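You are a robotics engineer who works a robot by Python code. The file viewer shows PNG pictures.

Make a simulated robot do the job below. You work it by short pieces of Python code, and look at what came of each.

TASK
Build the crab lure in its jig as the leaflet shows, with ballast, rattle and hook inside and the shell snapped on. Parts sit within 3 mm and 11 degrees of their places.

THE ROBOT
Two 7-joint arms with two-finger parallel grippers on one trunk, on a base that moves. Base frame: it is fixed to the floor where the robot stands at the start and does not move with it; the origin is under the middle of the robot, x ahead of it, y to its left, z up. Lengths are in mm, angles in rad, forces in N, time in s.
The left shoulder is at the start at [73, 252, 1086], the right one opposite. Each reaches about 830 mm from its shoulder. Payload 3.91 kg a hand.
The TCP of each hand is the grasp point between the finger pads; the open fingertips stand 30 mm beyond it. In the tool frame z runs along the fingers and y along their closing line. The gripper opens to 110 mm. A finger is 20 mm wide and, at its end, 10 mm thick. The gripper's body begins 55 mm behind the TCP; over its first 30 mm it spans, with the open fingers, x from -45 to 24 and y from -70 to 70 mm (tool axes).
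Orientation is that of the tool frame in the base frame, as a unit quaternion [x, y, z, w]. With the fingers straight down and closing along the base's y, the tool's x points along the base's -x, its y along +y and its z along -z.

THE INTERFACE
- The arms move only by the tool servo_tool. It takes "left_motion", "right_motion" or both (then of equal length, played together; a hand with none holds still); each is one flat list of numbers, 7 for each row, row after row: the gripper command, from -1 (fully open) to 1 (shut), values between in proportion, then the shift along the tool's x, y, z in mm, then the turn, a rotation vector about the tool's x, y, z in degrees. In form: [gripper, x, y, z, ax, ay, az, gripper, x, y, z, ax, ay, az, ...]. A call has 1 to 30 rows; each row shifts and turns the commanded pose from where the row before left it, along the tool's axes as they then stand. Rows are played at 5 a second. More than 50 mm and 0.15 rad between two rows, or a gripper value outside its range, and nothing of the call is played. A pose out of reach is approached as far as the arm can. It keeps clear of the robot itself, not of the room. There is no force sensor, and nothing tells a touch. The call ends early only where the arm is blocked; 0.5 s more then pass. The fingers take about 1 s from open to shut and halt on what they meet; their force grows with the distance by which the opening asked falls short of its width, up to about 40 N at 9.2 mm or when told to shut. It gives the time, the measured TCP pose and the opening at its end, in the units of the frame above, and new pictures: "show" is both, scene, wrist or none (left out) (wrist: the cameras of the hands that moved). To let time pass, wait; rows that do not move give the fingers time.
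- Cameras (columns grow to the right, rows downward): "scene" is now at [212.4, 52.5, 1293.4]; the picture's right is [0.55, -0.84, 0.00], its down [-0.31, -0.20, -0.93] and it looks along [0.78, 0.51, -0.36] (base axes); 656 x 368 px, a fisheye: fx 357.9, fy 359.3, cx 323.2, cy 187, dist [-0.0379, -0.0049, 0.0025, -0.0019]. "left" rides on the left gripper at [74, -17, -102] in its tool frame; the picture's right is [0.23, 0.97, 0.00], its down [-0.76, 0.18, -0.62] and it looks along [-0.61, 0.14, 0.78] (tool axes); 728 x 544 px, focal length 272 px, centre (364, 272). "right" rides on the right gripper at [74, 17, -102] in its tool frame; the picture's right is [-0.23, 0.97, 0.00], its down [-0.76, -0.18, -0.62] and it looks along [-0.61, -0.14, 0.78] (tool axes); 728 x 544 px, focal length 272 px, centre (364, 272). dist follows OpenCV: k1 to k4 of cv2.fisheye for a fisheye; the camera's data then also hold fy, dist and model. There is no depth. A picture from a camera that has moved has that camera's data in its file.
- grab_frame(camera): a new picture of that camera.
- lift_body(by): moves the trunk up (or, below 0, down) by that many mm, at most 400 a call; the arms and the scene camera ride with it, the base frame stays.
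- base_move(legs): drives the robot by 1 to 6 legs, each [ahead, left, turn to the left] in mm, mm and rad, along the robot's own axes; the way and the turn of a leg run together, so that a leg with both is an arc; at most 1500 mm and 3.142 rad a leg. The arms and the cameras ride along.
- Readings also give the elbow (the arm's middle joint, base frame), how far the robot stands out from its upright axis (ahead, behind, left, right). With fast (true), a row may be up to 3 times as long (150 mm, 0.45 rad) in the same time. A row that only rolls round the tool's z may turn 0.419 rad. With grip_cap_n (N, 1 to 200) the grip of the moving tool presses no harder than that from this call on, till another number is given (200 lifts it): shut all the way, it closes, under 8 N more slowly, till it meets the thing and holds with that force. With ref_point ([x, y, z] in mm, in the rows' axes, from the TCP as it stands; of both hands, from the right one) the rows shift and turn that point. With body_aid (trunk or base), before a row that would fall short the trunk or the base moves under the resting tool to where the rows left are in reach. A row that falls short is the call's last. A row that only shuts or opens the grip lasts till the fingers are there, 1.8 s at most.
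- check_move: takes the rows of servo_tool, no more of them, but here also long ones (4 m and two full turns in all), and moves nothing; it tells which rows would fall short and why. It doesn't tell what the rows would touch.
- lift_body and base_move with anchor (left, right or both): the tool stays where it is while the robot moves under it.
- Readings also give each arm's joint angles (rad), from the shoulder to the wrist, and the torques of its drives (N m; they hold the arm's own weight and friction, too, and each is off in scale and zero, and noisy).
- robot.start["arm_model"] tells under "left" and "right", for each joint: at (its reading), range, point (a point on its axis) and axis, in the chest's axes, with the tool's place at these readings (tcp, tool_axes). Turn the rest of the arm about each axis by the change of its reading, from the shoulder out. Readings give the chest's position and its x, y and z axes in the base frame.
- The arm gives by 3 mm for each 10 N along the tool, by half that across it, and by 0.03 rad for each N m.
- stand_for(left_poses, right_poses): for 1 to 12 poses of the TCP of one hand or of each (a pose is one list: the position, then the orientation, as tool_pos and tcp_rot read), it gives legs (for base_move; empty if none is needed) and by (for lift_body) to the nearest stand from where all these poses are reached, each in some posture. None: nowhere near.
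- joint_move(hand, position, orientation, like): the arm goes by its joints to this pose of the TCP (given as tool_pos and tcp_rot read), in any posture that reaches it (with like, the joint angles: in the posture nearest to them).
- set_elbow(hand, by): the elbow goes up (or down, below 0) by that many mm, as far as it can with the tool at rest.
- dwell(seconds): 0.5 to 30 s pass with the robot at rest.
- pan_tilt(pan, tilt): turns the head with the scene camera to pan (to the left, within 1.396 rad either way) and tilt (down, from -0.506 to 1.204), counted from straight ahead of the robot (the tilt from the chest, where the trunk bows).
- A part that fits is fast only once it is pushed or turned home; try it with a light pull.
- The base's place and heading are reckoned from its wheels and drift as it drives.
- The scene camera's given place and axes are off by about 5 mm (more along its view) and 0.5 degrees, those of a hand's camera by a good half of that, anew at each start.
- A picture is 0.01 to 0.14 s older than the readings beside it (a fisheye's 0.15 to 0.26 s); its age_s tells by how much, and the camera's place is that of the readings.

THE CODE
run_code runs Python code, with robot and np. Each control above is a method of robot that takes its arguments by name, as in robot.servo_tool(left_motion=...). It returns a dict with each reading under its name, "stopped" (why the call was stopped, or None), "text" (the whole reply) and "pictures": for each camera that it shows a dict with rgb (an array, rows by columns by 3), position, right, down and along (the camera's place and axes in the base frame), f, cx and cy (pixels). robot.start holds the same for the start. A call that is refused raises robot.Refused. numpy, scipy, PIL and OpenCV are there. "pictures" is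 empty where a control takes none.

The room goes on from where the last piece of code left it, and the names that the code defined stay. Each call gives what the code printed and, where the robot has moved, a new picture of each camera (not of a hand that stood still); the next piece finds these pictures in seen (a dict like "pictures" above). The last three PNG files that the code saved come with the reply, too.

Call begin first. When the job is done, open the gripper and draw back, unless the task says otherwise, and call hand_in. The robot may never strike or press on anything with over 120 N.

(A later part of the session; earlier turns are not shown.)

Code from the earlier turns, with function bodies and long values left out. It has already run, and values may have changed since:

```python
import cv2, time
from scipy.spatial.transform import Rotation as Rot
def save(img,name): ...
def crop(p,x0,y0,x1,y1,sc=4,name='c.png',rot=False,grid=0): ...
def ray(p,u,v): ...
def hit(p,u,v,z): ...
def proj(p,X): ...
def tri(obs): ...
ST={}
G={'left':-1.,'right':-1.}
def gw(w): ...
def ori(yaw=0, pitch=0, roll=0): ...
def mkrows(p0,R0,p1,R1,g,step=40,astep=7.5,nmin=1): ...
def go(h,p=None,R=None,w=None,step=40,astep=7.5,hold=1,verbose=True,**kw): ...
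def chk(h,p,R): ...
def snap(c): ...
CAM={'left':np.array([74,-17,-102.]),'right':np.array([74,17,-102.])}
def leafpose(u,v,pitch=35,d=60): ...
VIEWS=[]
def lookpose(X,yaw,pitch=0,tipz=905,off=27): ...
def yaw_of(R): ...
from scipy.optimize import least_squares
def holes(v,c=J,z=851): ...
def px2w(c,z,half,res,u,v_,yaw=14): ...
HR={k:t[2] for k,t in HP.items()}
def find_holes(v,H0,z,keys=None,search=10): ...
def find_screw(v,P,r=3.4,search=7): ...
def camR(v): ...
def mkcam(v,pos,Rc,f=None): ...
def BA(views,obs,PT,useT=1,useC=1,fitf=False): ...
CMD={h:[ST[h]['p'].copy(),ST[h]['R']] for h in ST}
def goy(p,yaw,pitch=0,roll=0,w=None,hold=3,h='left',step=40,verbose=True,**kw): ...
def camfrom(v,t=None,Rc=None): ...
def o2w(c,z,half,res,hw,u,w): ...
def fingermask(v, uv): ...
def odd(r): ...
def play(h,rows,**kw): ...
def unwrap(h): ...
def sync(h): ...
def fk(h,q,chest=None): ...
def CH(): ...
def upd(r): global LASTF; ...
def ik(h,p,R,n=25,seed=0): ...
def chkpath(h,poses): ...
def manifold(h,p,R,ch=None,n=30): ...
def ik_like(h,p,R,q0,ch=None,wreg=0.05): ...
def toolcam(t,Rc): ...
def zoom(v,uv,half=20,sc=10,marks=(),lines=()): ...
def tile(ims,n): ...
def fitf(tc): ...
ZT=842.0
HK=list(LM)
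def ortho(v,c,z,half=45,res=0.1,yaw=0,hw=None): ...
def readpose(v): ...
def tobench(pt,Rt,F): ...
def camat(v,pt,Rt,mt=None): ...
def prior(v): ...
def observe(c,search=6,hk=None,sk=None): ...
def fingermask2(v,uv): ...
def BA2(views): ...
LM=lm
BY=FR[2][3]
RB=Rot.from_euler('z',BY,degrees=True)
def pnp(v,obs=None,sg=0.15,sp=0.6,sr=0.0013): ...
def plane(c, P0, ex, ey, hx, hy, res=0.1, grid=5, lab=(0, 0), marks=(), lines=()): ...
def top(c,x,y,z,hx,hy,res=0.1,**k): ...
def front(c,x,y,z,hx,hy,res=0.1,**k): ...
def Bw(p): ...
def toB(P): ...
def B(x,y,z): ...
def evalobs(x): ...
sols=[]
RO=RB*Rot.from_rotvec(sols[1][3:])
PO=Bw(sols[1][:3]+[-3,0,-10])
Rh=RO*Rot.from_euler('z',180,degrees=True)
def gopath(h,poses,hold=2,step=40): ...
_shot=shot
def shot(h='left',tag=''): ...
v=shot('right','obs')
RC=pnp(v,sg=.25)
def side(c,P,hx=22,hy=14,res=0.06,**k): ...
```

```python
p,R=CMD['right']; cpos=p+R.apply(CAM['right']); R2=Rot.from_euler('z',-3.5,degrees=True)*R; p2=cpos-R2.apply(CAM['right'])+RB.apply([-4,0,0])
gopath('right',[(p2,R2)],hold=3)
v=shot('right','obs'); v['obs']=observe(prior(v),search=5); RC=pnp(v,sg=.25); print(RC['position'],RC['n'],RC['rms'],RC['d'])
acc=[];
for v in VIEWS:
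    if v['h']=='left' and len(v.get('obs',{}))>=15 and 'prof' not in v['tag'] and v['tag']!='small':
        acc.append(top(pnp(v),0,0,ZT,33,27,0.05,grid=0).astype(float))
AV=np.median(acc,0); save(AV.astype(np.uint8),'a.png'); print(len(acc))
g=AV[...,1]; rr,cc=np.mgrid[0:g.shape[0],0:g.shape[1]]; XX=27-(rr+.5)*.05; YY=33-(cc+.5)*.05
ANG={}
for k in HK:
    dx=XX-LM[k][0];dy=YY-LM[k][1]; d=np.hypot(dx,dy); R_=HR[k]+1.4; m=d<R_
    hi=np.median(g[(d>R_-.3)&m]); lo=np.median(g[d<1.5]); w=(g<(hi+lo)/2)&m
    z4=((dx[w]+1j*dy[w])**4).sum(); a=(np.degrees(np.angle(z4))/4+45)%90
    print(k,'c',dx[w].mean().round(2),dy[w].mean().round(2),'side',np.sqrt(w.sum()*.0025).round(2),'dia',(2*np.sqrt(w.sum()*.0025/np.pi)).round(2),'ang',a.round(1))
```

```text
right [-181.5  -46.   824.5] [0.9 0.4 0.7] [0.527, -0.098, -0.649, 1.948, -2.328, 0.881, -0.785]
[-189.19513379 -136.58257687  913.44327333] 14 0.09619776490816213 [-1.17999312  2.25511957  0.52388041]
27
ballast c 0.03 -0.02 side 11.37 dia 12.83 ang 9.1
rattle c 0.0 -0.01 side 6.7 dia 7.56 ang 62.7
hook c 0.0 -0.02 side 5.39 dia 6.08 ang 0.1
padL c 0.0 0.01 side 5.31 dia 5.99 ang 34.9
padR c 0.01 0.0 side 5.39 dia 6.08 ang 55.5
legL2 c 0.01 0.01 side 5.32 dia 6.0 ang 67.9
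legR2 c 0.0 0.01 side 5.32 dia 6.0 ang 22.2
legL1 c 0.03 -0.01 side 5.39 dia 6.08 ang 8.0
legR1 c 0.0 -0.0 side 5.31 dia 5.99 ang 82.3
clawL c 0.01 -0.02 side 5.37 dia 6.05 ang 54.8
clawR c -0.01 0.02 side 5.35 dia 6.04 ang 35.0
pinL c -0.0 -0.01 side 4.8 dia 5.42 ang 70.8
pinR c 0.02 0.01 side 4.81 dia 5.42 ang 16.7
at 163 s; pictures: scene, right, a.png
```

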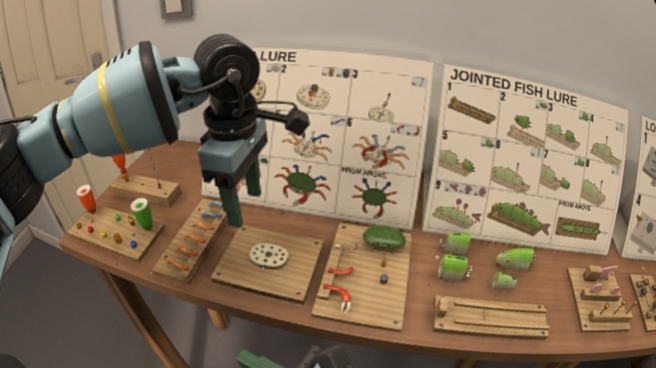

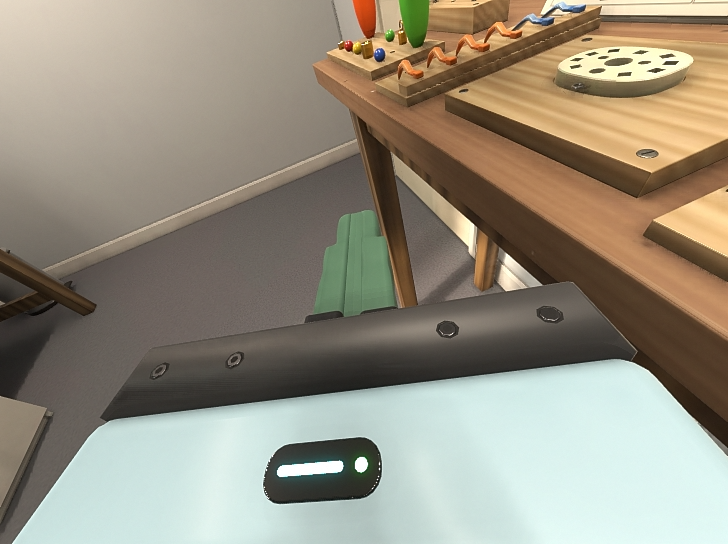

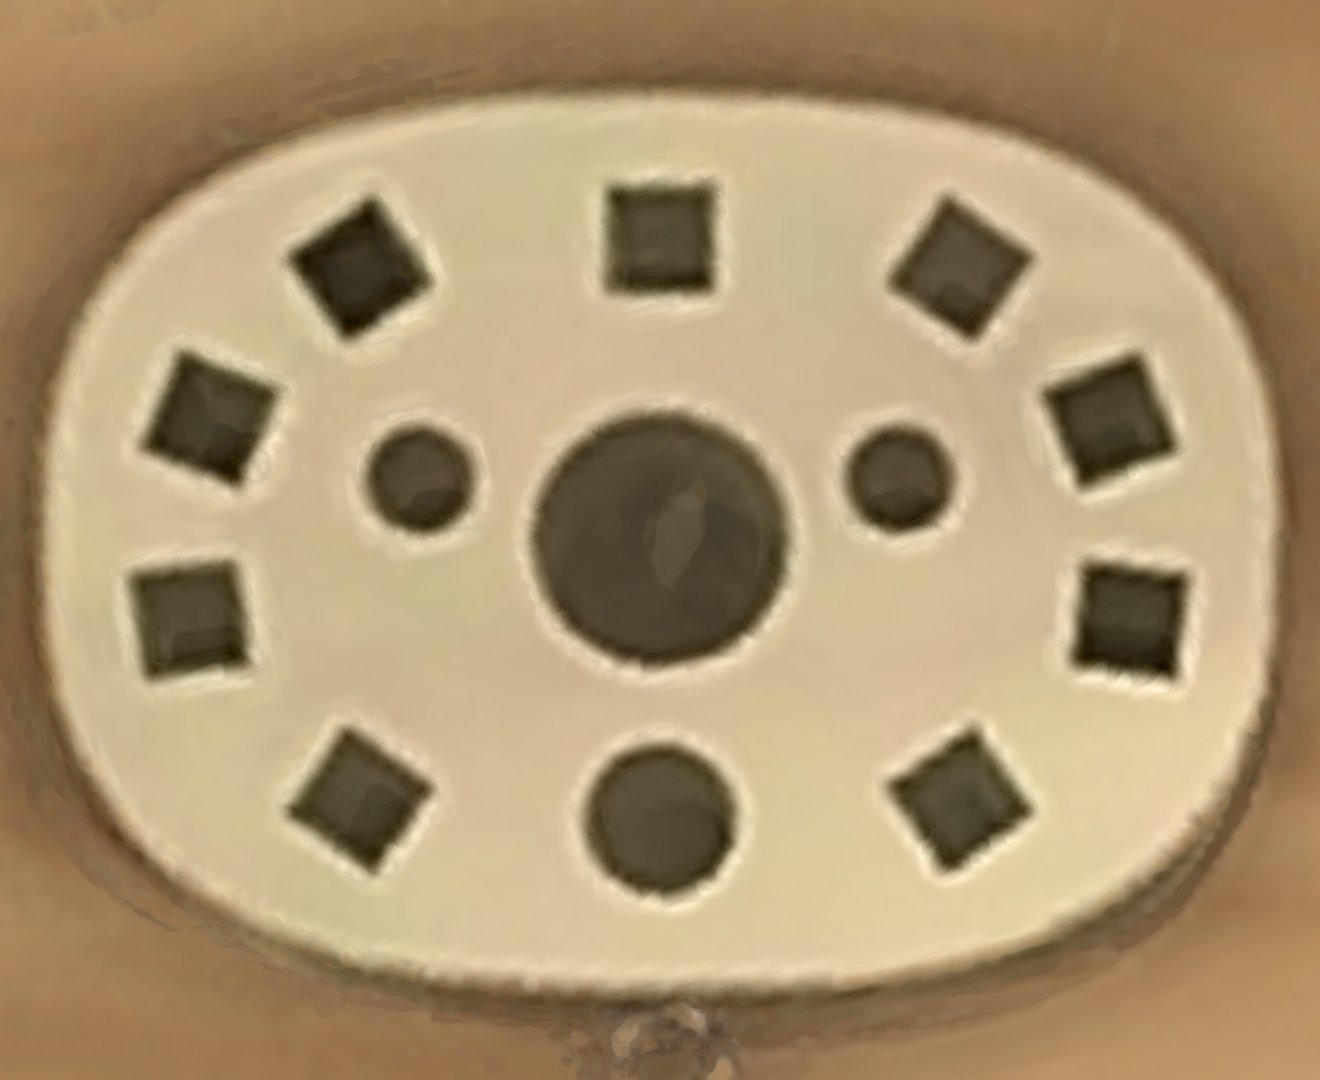

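```python
TIP=29.5
SANG=dict(hook=0,padL=35,padR=-35,legL2=68,legR2=292,legL1=98,legR1=262,clawL=145,clawR=215)
BC={}   # commanded pose in bench terms
def mv(x,y,ztip,yaw,w=None,hold=3,step=40,pitch=0,roll=0,**kw):
    BC.update(x=x,y=y,z=ztip,yaw=yaw,pitch=pitch,roll=roll)
    return goy(B(x,y,ztip+TIP),yaw+BY,pitch,roll,w=w,hold=hold,step=step,verbose=False,**kw)
def rel(dx=0,dy=0,dz=0,dyaw=0,**kw):
    return mv(BC['x']+dx,BC['y']+dy,BC['z']+dz,BC['yaw']+dyaw,pitch=BC['pitch'],roll=BC['roll'],**kw)
FREE=list(HK)
def see(tag='',hk=None,sk=None,verbose=True):
    v=shot('left',tag); v['obs']=observe(prior(v),search=3,hk=FREE if hk is None else hk,sk=sk); c=pnp(v)
    tip=c['T']+c['Rt'].apply([0,0,TIP]); c['tip']=tip; z=c['Rt'].apply([0,0,1])
    c['yaw']=(yaw_of(c['Rt'])-BC['yaw']+180)%360-180+BC['yaw']
    if verbose: print(tag,'tip',tip.round(2),'yaw',round(c['yaw'],2),'tilt',np.degrees(z[:2]).round(2),'cmd',np.round([BC['x'],BC['y'],BC['z']],2),'n',c.get('n'),'rms',round(c.get('rms',0),2),'w',ST['left']['w'])
    return c
def circ(x,y,z,r,n=33): 
    a=np.linspace(0,2*np.pi,n); return [np.array([x+r*np.cos(t),y+r*np.sin(t),z]) for t in a]
def fingers(c):
    L=[]
    for s in(-1,1):
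        y=s*c['w']/2; L.append(([c['T']+c['Rt'].apply(p) for p in [(9.7,y,15),(9.7,y,TIP),(-9.7,y,TIP),(-9.7,y,15)]],(0,255,0)))
    return L
def look(c,P,hx=20,hy=16,res=0.06,**k):
    # view along the line of sight, upright
    return side(c,P,hx,hy,res,**k)
print(chkpath('left',[(B(-3,-185,900),ori(BY))]))
mv(0,-60,900,0,hold=0); mv(-3,-185,860,0,w=28,hold=5)
c=see('ballast hover'); print(c['obs'].keys())
save(look(c,(-3,-185,845),30,30,0.08,lines=[circ(-3,-185,843.3,5),circ(-3,-185,830,5)]+fingers(c)),'a.png')
```

```text
(7, 'every row is in reach')
ballast hover tip [  -1.96 -183.85  862.43] yaw 0.14 tilt [ 0.11 -0.3 ] cmd [  -3 -185  860] n 16 rms 0.14 w 28.0
dict_keys(['ballast', 'rattle', 'hook', 'padL', 'padR', 'legL2', 'legR2', 'legL1', 'legR1', 'clawL', 'clawR', 'pinL', 'pinR', 'sBR', 'sFR', 'rFR'])
at 168 s; pictures: scene, left, a.png
```

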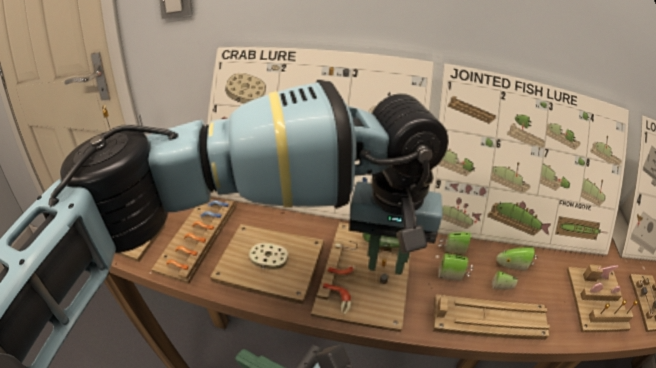

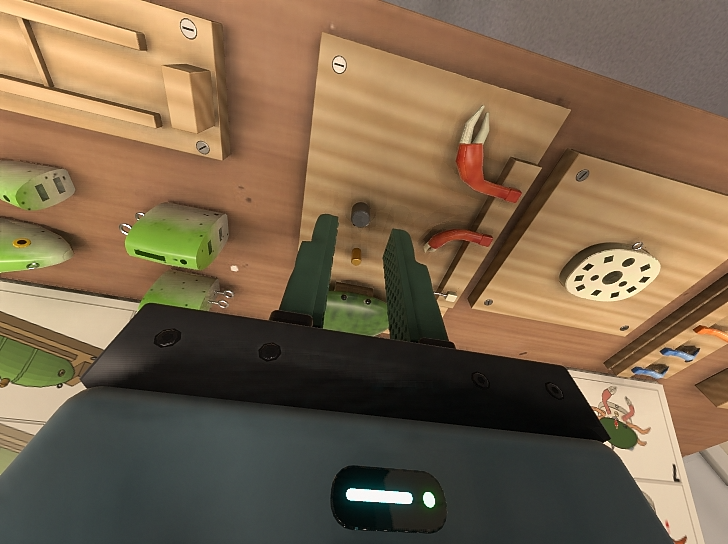

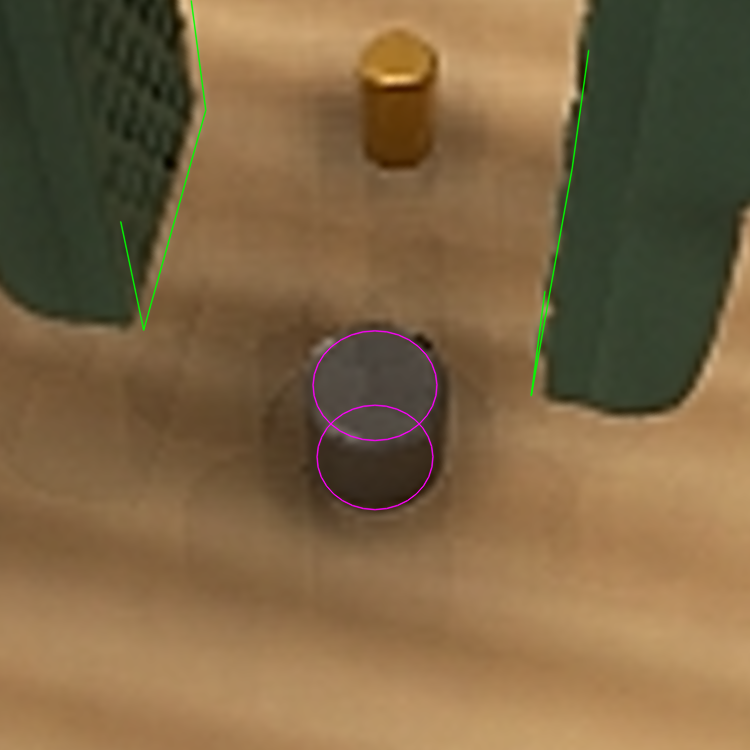

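```python
def servo(x,y,z,yaw=None,tol=0.45,tolz=0.6,n=5,gain=0.9,off=None,c=None,**kw):
    # off: point in the tool frame (from the TCP) that is to reach x,y,z; default the fingertip
    off=np.array([0,0,TIP]) if off is None else np.array(off,float)
    for i in range(n+1):
        if c is None or i: c=see('servo',verbose=False,**kw)
        P=c['T']+c['Rt'].apply(off); e=np.array([x,y,z])-P; ey=0 if yaw is None else yaw-c['yaw']
        print('  err',e.round(2),'yaw',round(ey,2),'n',c.get('n'),'rms',round(c.get('rms',0),2))
        if (np.abs(e[:2]).max()<tol and abs(e[2])<tolz and abs(ey)<0.7) or i==n: break
        if np.abs(e).max()>6: raise RuntimeError('large error')
        rel(*(e*gain),dyaw=ey if abs(ey)>0.7 else 0)
    return c
mv(-4,-186.4,846,0); c=servo(-3,-185.3,847,tol=.7,tolz=1)
rel(dz=-9.3); c=see('at ballast')
save(look(c,(-3,-185,840),22,22,0.06,lines=[circ(-3,-185.3,843.3,5),circ(-3,-185.3,830,5)]+fingers(c)),'a.png')
```

```text
err [-0.48  0.31 -1.39] yaw 0 n 15 rms 0.06
  err [-0.56  0.33 -0.08] yaw 0 n 16 rms 0.16
at ballast tip [  -3.31 -185.65  837.44] yaw 0.12 tilt [ 0.01 -0.27] cmd [  -4.43 -186.12  835.45] n 15 rms 0.06 w 28.0
at 171 s; pictures: scene, left, a.png
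```

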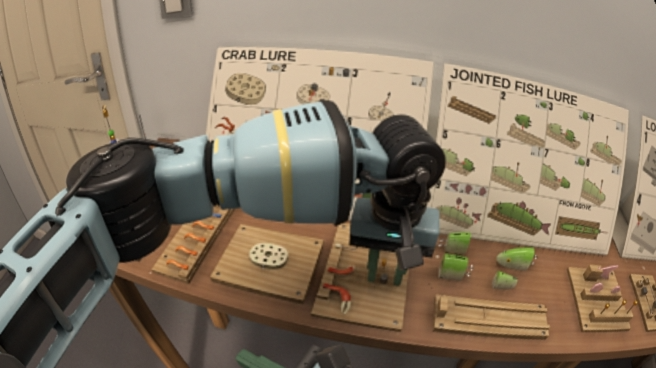

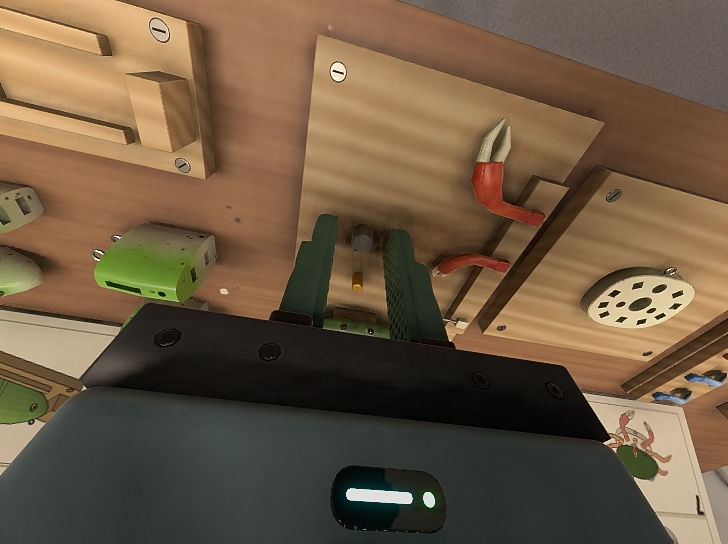

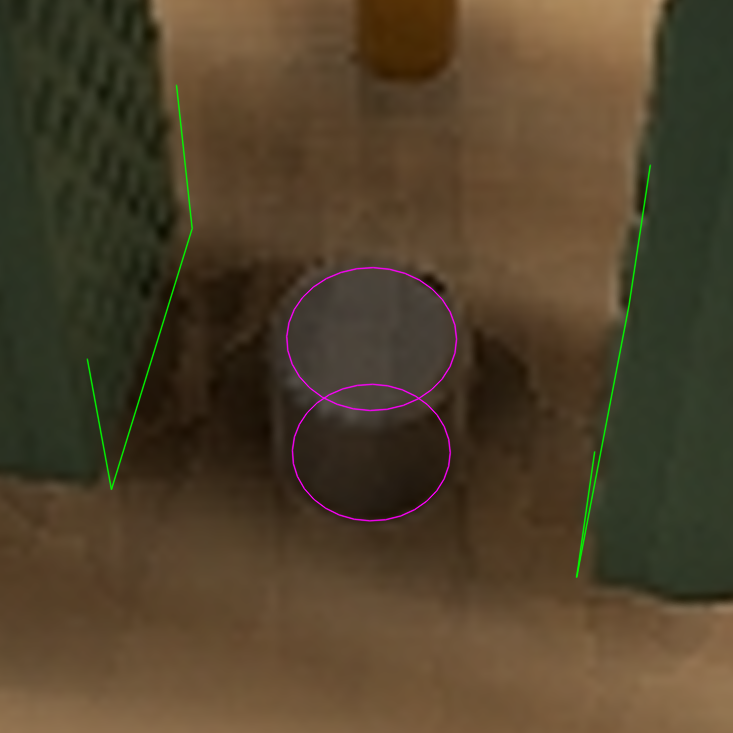

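```python
def grip(w,cap=None,n=1):
    G['left']=gw(w); kw={} if cap is None else dict(grip_cap_n=cap)
    r=play('left',[[G['left'],0,0,0,0,0,0]]*(n+1),**kw); print('width',ST['left']['w'])
grip(16); grip(0,15,3)
c=see('gripped'); OFF=c['Rt'].inv().apply(np.array([-3,-185.3,830])-c['T']); OFF[1]=0; print(OFF)
a=look(c,(-3,-185,840),22,22,0.06,lines=[circ(-3,-185.3,843.3,5),circ(-3,-185.3,830,5)]+fingers(c))
rel(dz=30,step=15); c=see('lifted')
def held(c,off=None): return c['T']+c['Rt'].apply(OFF if off is None else off)
P=held(c); b=look(c,P+[0,0,10],22,22,0.06,lines=[circ(P[0],P[1],P[2]+13.3,5),circ(*P,5)]+fingers(c))
save(np.hstack([a,b]),'a.png')
```

```text
width 16.0
width 11.2
gripped tip [  -3.23 -185.53  837.41] yaw 0.14 tilt [-0.   -0.26] cmd [  -4.43 -186.12  835.45] n 15 rms 0.05 w 11.2
[-0.22637985  0.         36.90822252]
lifted tip [  -2.23 -186.38  868.61] yaw 0.12 tilt [ 0.11 -0.27] cmd [  -4.43 -186.12  865.45] n 16 rms 0.14 w 11.2
at 174 s; pictures: scene, left, a.png
```

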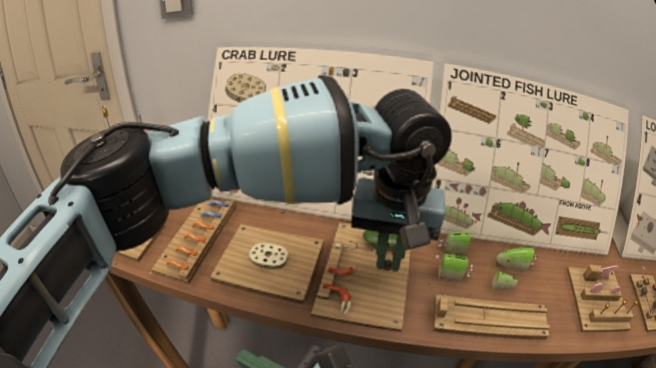

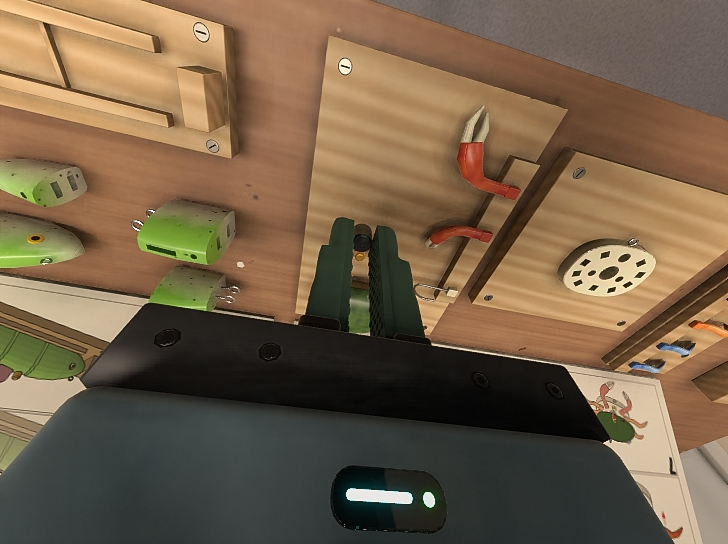

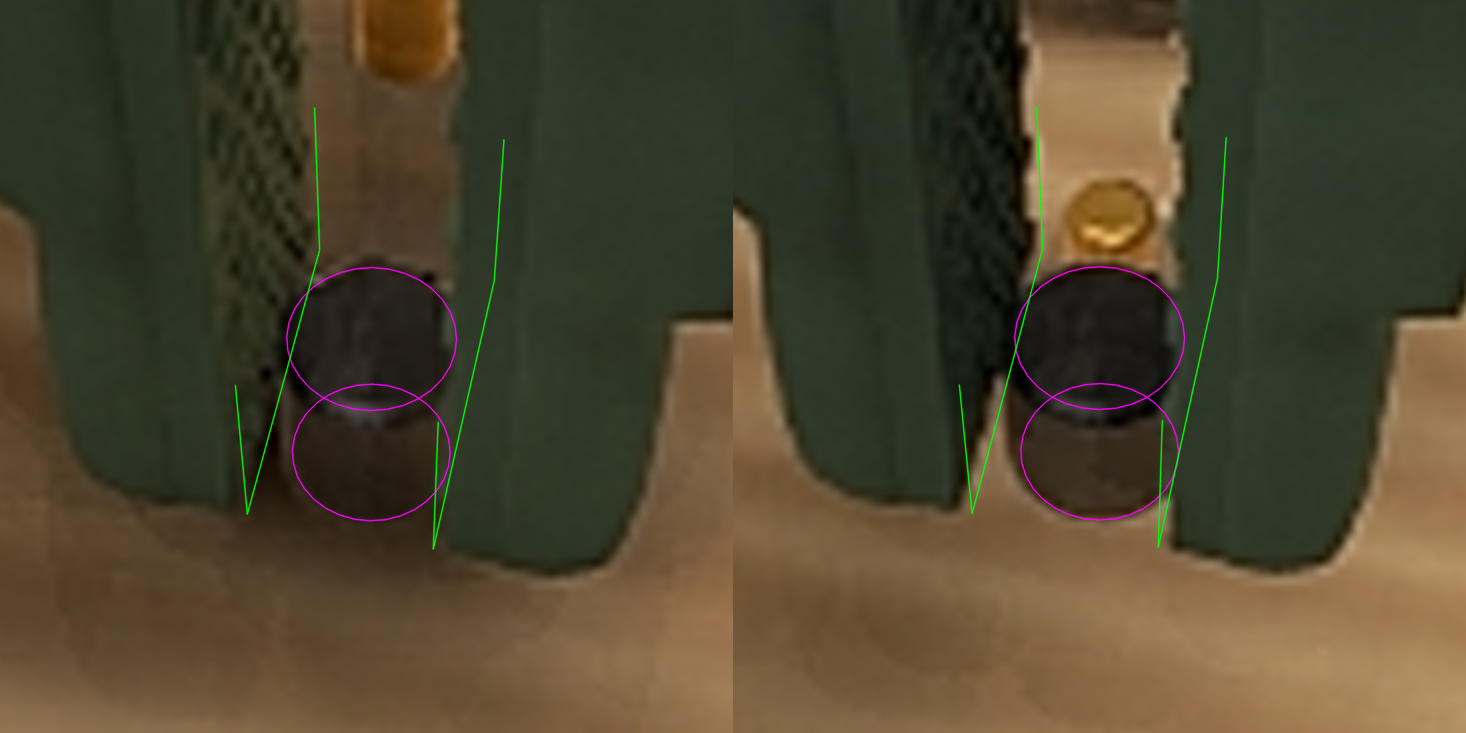

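```python
RREF=dict(RC)
def seeR(hk=None):
    v=shot('right','obs'); VIEWS.pop()
    # align with the reference picture on the fixed wood round the jig
    g0=cv2.cvtColor(RREF['rgb'],cv2.COLOR_RGB2GRAY).astype(np.float32); g1=cv2.cvtColor(v['rgb'],cv2.COLOR_RGB2GRAY).astype(np.float32)
    src=[];dst=[]
    for P in RPTS:
        u,w=proj(RREF,P)[0]; u=int(round(u));w=int(round(w)); h=9;s=7
        if w-h-s<0 or u+h+s>=728: continue
        T=g0[w-h:w+h+1,u-h:u+h+1]; S_=g1[w-h-s:w+h+s+1,u-h-s:u+h+s+1]
        cc=cv2.matchTemplate(S_,T,cv2.TM_CCOEFF_NORMED); iy,ix=np.unravel_index(cc.argmax(),cc.shape)
        if cc.max()<0.85 or not(0<iy<2*s and 0<ix<2*s): continue
        pk=lambda a,b,c_:0.5*(a-c_)/(a-2*b+c_)
        d=np.array([ix-s+pk(*cc[iy,ix-1:ix+2]),iy-s+pk(*cc[iy-1:iy+2,ix])]); src.append(P); dst.append(proj(RREF,P)[0]+d)
    def f(x):
        c=camat(v,RREF['T']+x[:3],Rot.from_rotvec(x[3:])*RREF['Rt']); return np.r_[(proj(c,src)-np.array(dst)).ravel()/.2,x[:3]/1.0,x[3:]/.003]
    s=least_squares(f,np.zeros(6),x_scale=[1,1,1,.005,.005,.005]); s=least_squares(f,s.x,loss='cauchy',f_scale=2,x_scale=[1,1,1,.005,.005,.005])
    c=camat(v,RREF['T']+s.x[:3],Rot.from_rotvec(s.x[3:])*RREF['Rt']); c['n']=len(src); c['d']=s.x[:3]; c['rms']=np.sqrt(np.mean(s.fun[:-6]**2))*.2
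    return c
RPTS=[LM['sFR'],LM['sFL'],LM['sBL'],np.array([-66,-75,834.]),np.array([-66,75,834.]),np.array([-26,0,838.]),np.array([59,75,834.]),np.array([-82,112,830.]),np.array([-82,-92,830.]),np.array([-66,-75,822.])]+[LM[k] for k in ('legR1','legL1','clawR','padR','clawL')]
mv(0,-30,870,0,hold=0); mv(-1,0,848+7.4,0)
c=servo(0,0,845,off=OFF,hk=[k for k in HK if k not in('ballast',)])
def both(c,P,lines,hx=20,hy=15,res=0.06,name='a.png',dz=3):
    r=seeR(); print('R n',r['n'],r['d'].round(2),round(r['rms'],2)); P=np.array(P,float)+[0,0,dz]
    save(np.hstack([look(c,P,hx,hy,res,lines=lines),look(r,P,hx,hy,res,lines=lines)]),name); return r
P=held(c); r=both(c,(0,0,842),[circ(*P,5),(circ(0,0,842,6.4),(0,255,255)),[P,P*[1,1,0]+[0,0,842]]]+fingers(c))
```

```text
err [-1.36 -1.88 -3.96] yaw 0 n 10 rms 0.17
  err [ 0.73  0.76 -1.37] yaw 0 n 9 rms 0.12
  err [-0.01 -0.55 -0.2 ] yaw 0 n 9 rms 0.15
  err [-0.28  0.46 -0.08] yaw 0 n 9 rms 0.11
  err [-0.25  0.43 -0.12] yaw 0 n 9 rms 0.13
R n 10 [-0.22  0.24  0.42] 0.29
at 180 s; pictures: scene, left, a.png
```

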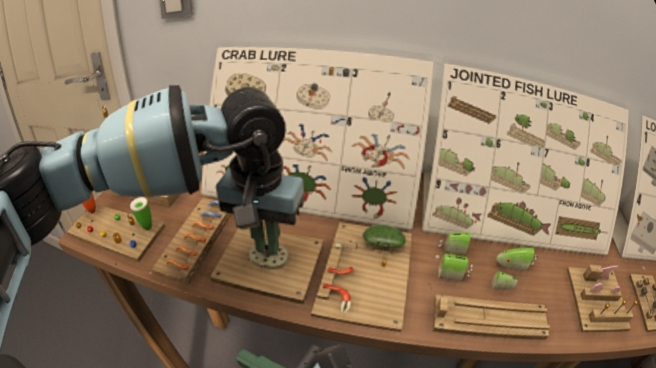

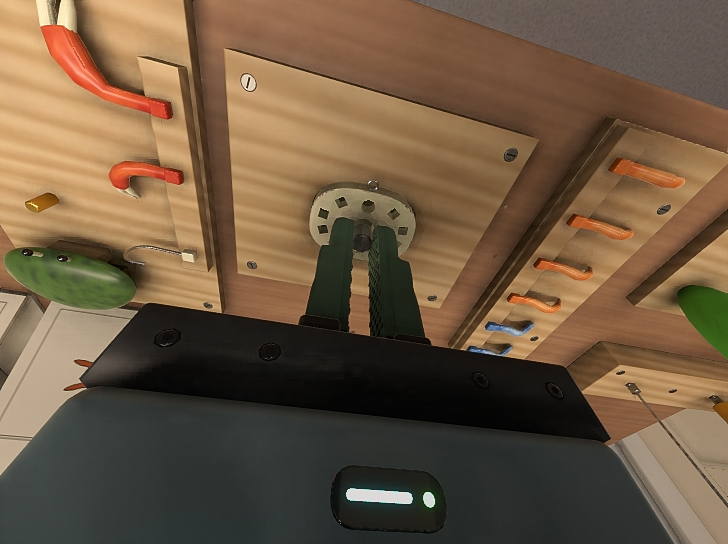

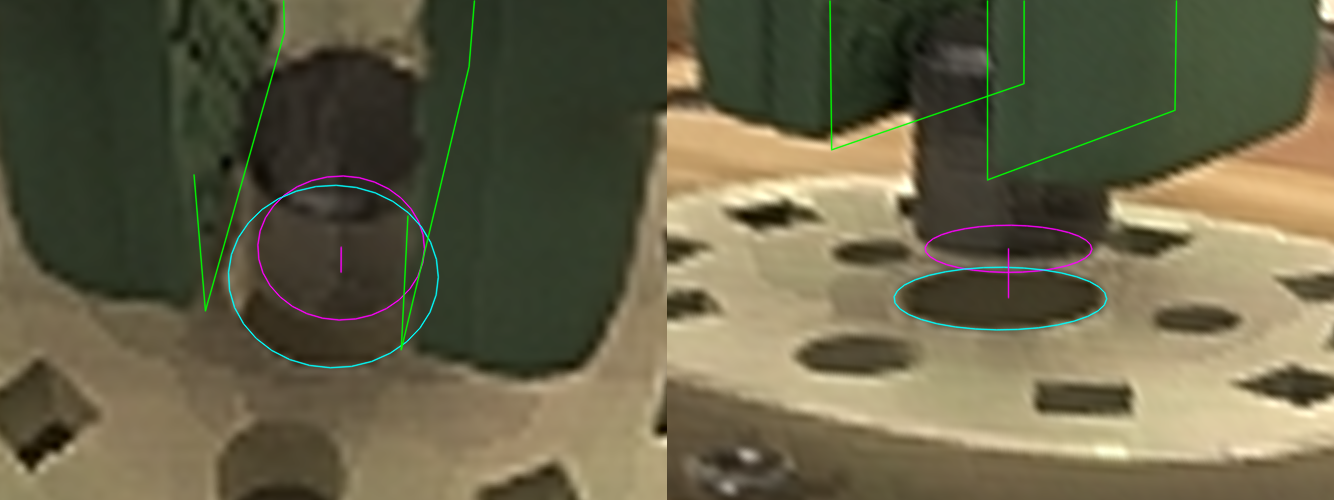

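```python
rel(-0.2,0.3,-2.8); c=see(hk=[k for k in HK if k!='ballast']); P=held(c); print(P)
r=both(c,(0,0,842),[circ(*P,5),(circ(0,0,842,6.4),(0,255,255)),[P,P*[1,1,0]+[0,0,842]]])
```

```text
tip [ -0.7   -1.65 849.49] yaw 0.12 tilt [0.01 0.11] cmd [ -2.03  -0.78 847.55] n 10 rms 1.02 w 11.2
[ -0.46918393  -1.63629931 842.08458862]
R n 8 [-0.41  0.09  0.49] 0.31
at 181 s; pictures: scene, left, a.png
```

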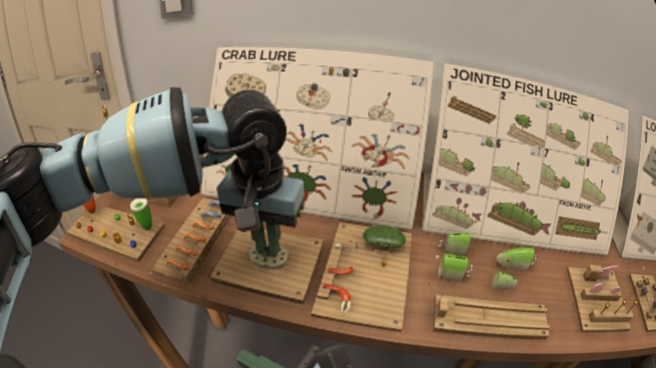

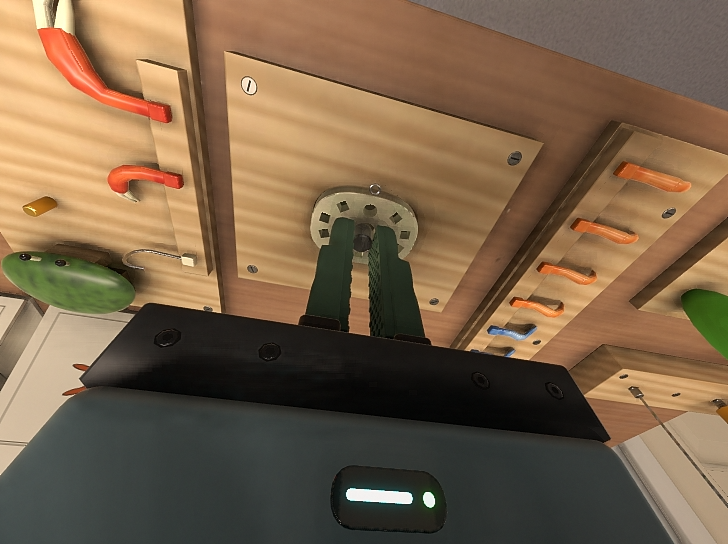

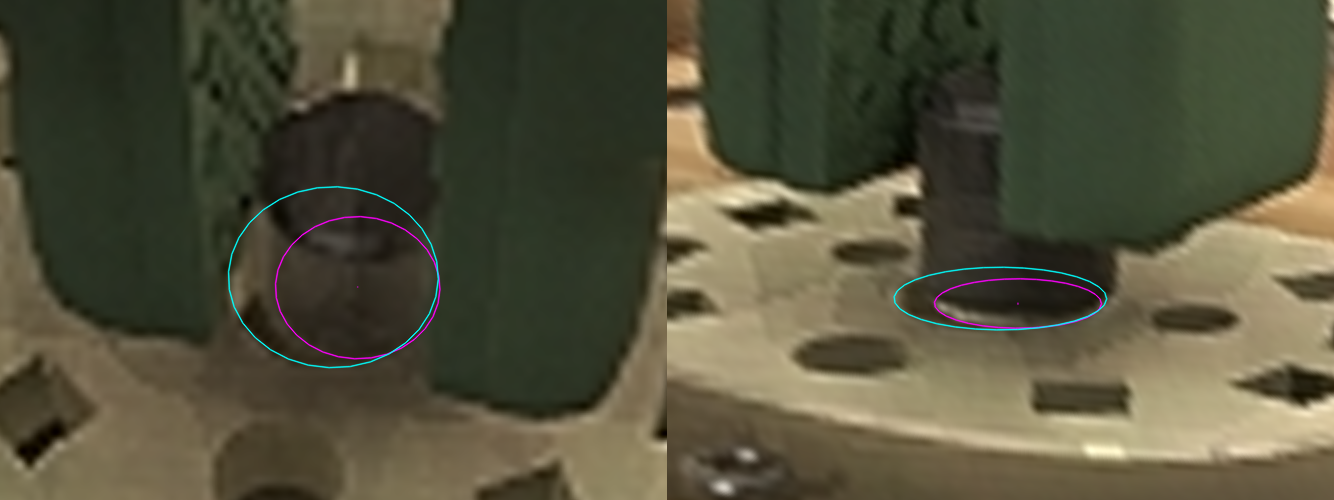

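```python
HKn=[k for k in HK if k not in('ballast','hook','pinL','pinR','padL','padR')]
x0,y0,z0=BC['x'],BC['y'],BC['z']+5
for rep in range(4):
    mv(x0,y0,z0+10,0,hold=1)
    for dz in (2,0,-2):
        mv(x0,y0,z0+dz,0,hold=3); c=see(hk=HKn,verbose=False)
        print(rep,dz,(c['tip']-[x0,y0,z0+dz]).round(2),np.degrees(c['Rt'].apply([0,0,1])[:2]).round(2),c['n'],round(c['rms'],2),'read',(toB(ST['left']['p'])-[x0,y0,z0+dz+TIP]).round(1),LASTF['chest position'],ST['left']['q'][:6])
```

```text
0 2 [ 1.33 -0.61  0.76] [0.01 0.08] 10 0.21 read [ 1.2 -1.2 -0.6] [89.2, 117.1, 1094.8] [2.063, 0.627, -1.536, 1.562, -1.607, 1.58]
0 0 [1.14 0.31 1.38] [0.07 0.07] 9 0.15 read [ 1.6  0.8 -0.1] [89.2, 117.1, 1094.8] [2.061, 0.628, -1.536, 1.564, -1.609, 1.578]
0 -2 [1.2  0.22 1.86] [0.02 0.1 ] 9 0.17 read [0.9 0.4 1.3] [89.2, 117.1, 1094.8] [2.058, 0.628, -1.538, 1.564, -1.613, 1.576]
1 2 [1.2 1.  2.5] [0.04 0.15] 10 0.2 read [0.7 0.3 1.6] [89.2, 117.1, 1094.8] [2.063, 0.63, -1.531, 1.564, -1.607, 1.585]
1 0 [1.44 0.11 2.28] [0.09 0.11] 10 0.21 read [1.9 0.3 1.5] [89.2, 117.1, 1094.8] [2.059, 0.627, -1.532, 1.562, -1.611, 1.581]
1 -2 [0.74 0.61 1.89] [0.01 0.1 ] 9 0.2 read [ 1.6 -0.5 -0.3] [89.2, 117.1, 1094.8] [2.056, 0.63, -1.534, 1.566, -1.614, 1.578]
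2 2 [0.03 0.9  2.05] [0.09 0.1 ] 10 0.19 read [-1.4 -0.1  1.3] [89.2, 117.1, 1094.8] [2.061, 0.632, -1.527, 1.569, -1.611, 1.587]
2 0 [0.48 1.64 2.26] [0.04 0.08] 8 0.19 read [0.5 1.2 2.1] [89.2, 117.1, 1094.8] [2.058, 0.632, -1.529, 1.567, -1.613, 1.583]
2 -2 [1.47 1.89 2.65] [0.08 0.06] 9 0.3 read [1.7 0.9 1.1] [89.1, 117.1, 1094.8] [2.054, 0.63, -1.529, 1.564, -1.614, 1.581]
3 2 [0.13 0.33 1.81] [-0.08  0.07] 10 0.25 read [-0.8 -0.5  0.6] [89.2, 117.1, 1094.8] [2.058, 0.63, -1.525, 1.569, -1.613, 1.588]
3 0 [0.14 0.28 2.35] [0.06 0.1 ] 9 0.14 read [-0.2  0.3  2.3] [89.2, 117.1, 1094.8] [2.056, 0.63, -1.525, 1.569, -1.614, 1.585]
3 -2 [0.22 0.26 2.75] [0.02 0.07] 9 0.17 read [-1.4  0.7  1.6] [89.2, 117.1, 1094.8] [2.053, 0.63, -1.527, 1.569, -1.616, 1.583]
at 194 s; pictures: scene, left
```

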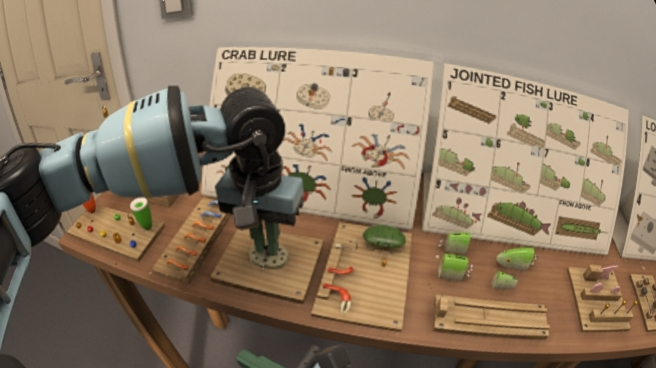

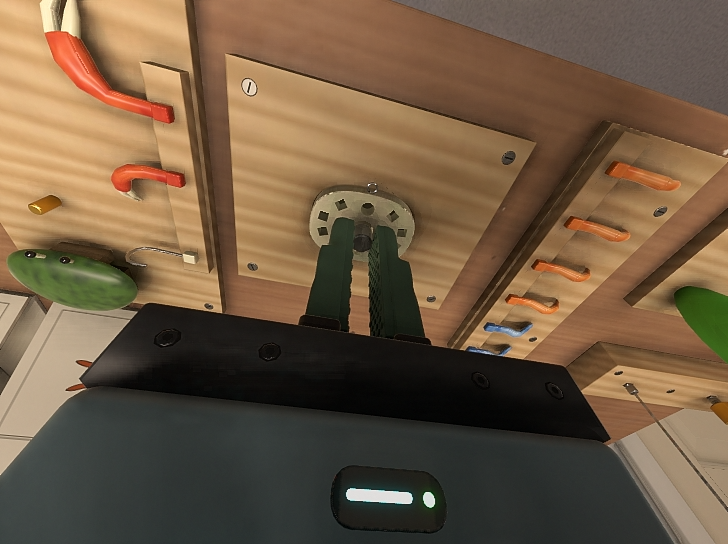

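```python
c=servo(0,0,843.2,off=OFF,hk=HKn,tol=0.4,tolz=0.7,n=8,gain=0.85); P=held(c)
r=both(c,(0,0,842),[circ(*P,5),(circ(0,0,842,6.4),(0,255,255)),[P,P*[1,1,0]+[0,0,842]]])
```

```text
err [ 1.59  0.52 -2.73] yaw 0 n 9 rms 0.17
  err [-0.35  0.12  0.42] yaw 0 n 9 rms 0.17
R n 9 [-0.61  0.08  0.71] 0.27
at 195 s; pictures: scene, left, a.png
```

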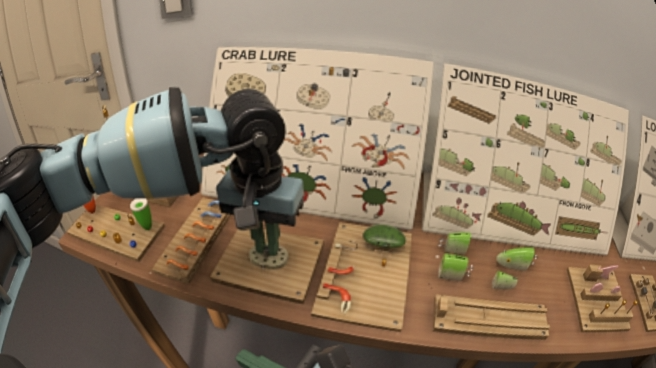

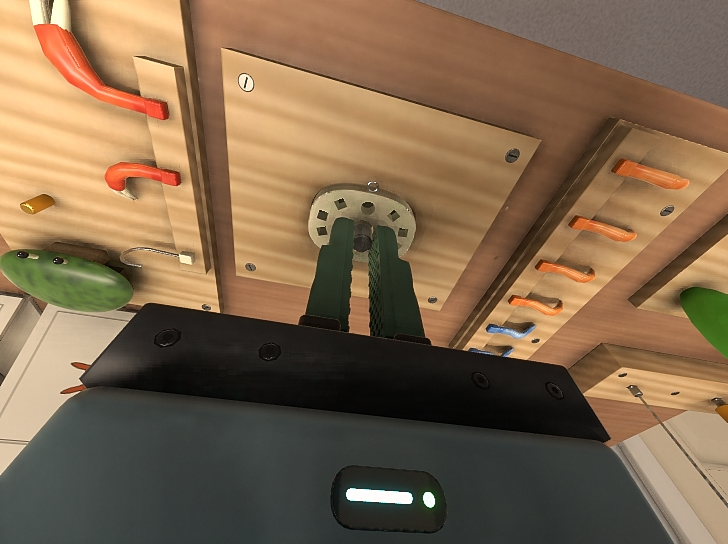

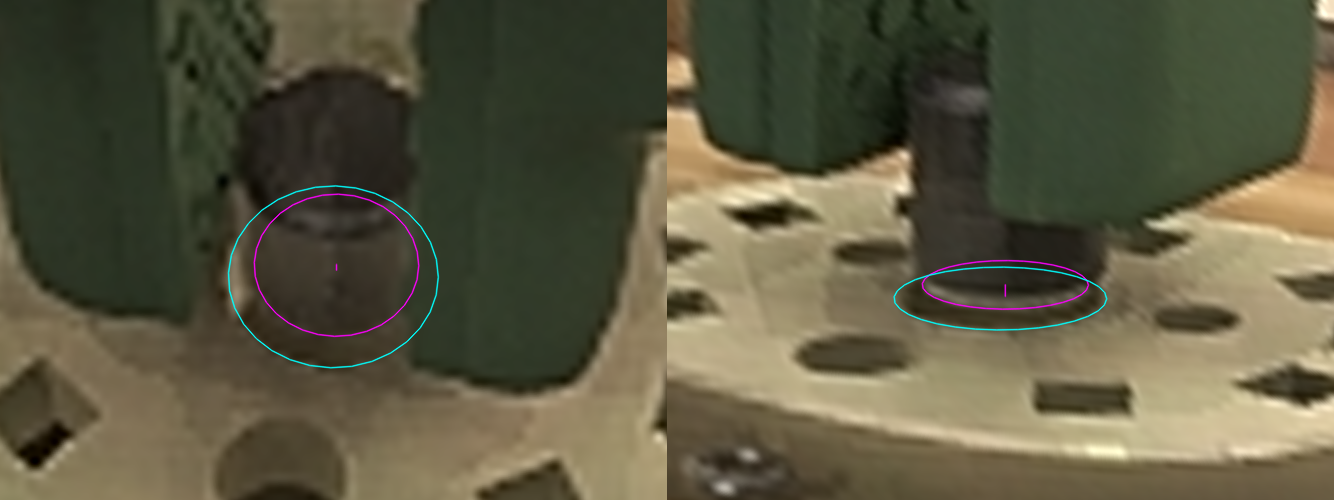

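```python
def status(c,tgt):
    P=held(c); print('part',P.round(2),'rel',(P-tgt).round(2),'tip-cmd',(c['tip']-[BC['x'],BC['y'],BC['z']]).round(2),'tq',ST['left']['tq']); return P
rel(-0.35,0.15,-4,step=2); c=see(hk=HKn); P=status(c,LM['ballast'])
r=both(c,(0,0,842),[circ(*P,5),circ(P[0],P[1],P[2]+13.3,5),(circ(0,0,842,6.4),(0,255,255))])
```

```text
tip [ -0.81  -0.33 846.29] yaw 0.11 tilt [0.03 0.04] cmd [ -1.03  -0.19 844.23] n 9 rms 0.21 w 11.2
part [ -0.57  -0.32 838.88] rel [-0.57 -0.32 -3.12] tip-cmd [ 0.22 -0.13  2.06] tq [19.77, 0.28, 8.93, 1.58, 0.21, -0.14, -0.12]
R n 7 [-0.26  0.07  0.42] 0.22
at 196 s; pictures: scene, left, a.png
```

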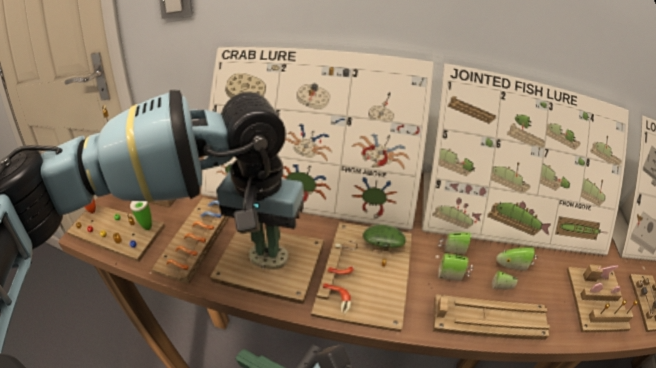

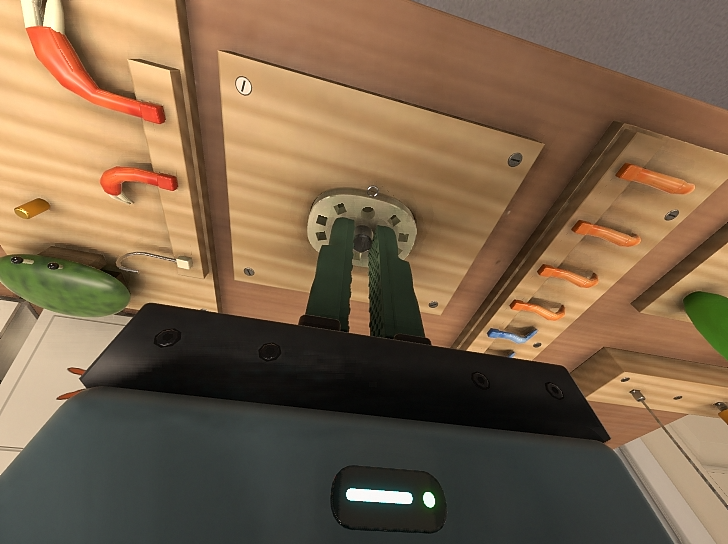

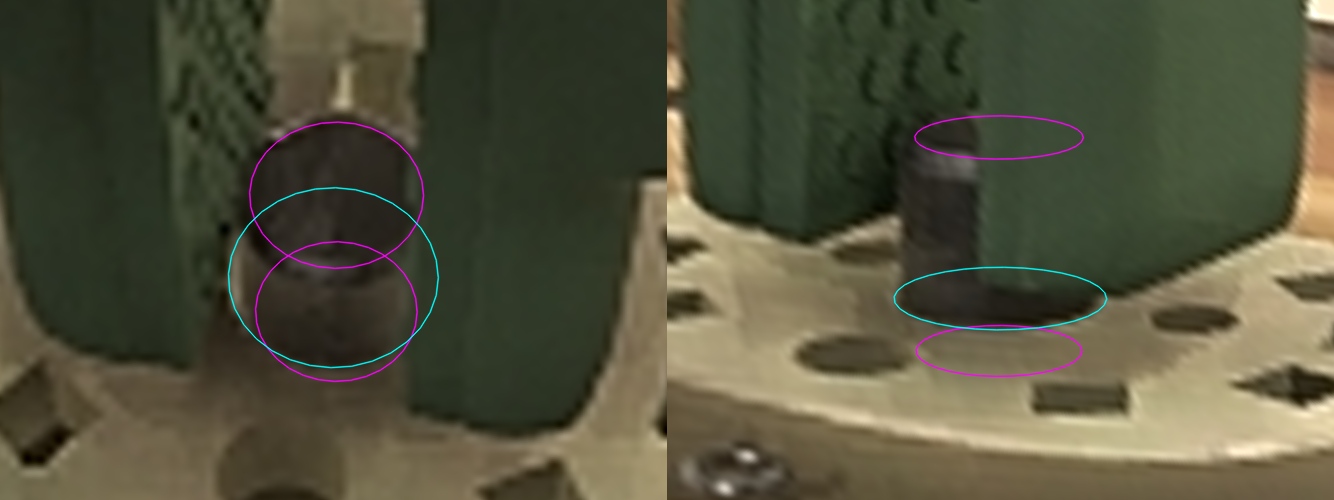

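```python
for dz in (-2,-1.5,-1.5):
    rel(0.1,0.1,dz,step=2); c=see(hk=HKn,verbose=False); P=status(c,LM['ballast'])
r=both(c,(0,0,842),[circ(P[0],P[1],P[2]+13.3,5),(circ(0,0,842,6.4),(0,255,255))]+fingers(c))
```

```text
part [ -0.1    0.53 836.93] rel [-0.1   0.53 -5.07] tip-cmd [0.6  0.61 2.11] tq [19.87, 0.08, 8.96, 2.14, 0.23, -0.12, -0.11]
part [  0.36  -0.5  835.62] rel [ 0.36 -0.5  -6.38] tip-cmd [ 0.95 -0.53  2.3 ] tq [19.1, -0.04, 8.81, 1.94, 0.18, -0.11, -0.09]
part [  0.07   0.51 834.45] rel [ 0.07  0.51 -7.55] tip-cmd [0.57 0.39 2.63] tq [19.54, -0.1, 8.83, 1.85, 0.26, -0.06, -0.03]
R n 7 [-0.24  0.08  0.43] 0.24
at 199 s; pictures: scene, left, a.png
```

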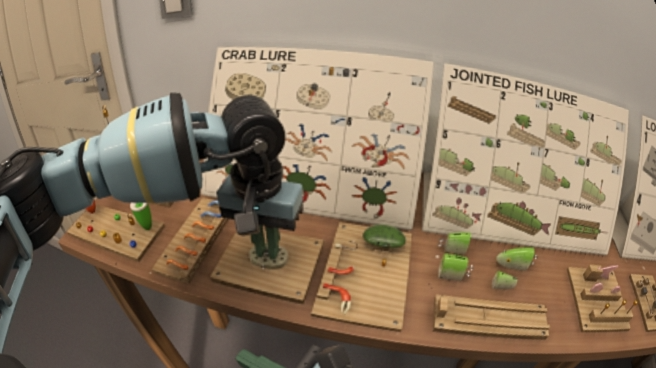

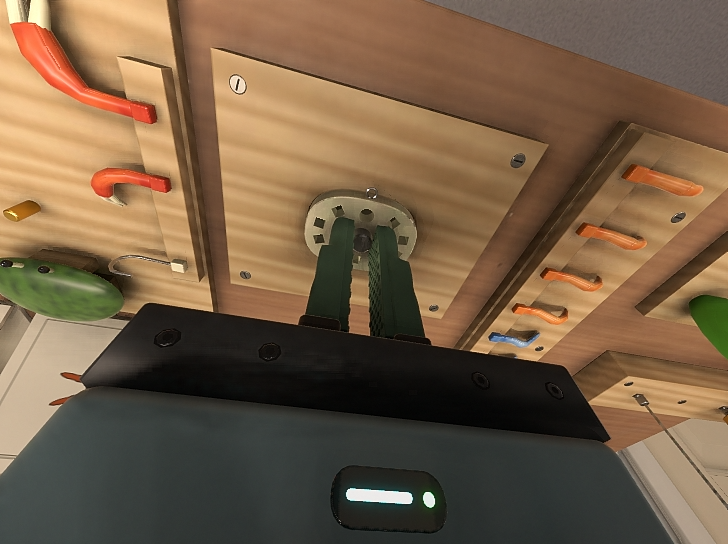

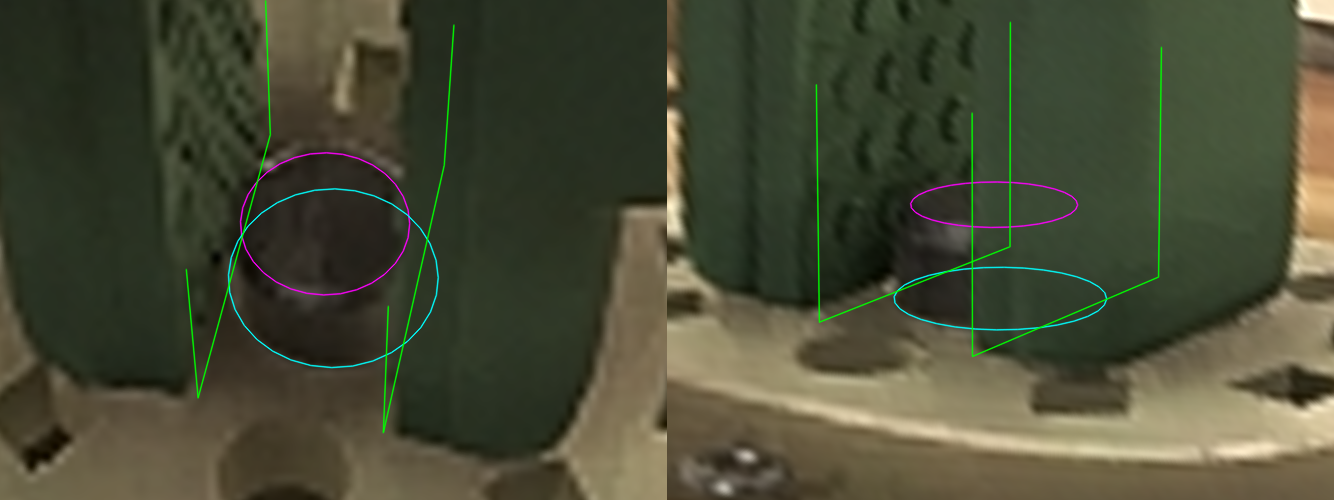

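```python
grip(18,n=2); rel(dz=20,step=10); FREE.remove('ballast'); c=see()
r=both(c,(0,0,842),[circ(0,0,847,5),(circ(0,0,842,6.4),(0,255,255))])
```

```text
width 18.0
 tip [ -1.27   0.68 861.07] yaw 0.15 tilt [0.02 0.01] cmd [ -0.73   0.11 859.23] n 9 rms 0.17 w 18.0
R n 13 [-0.34  0.01  0.46] 0.31
at 201 s; pictures: scene, left, a.png
```

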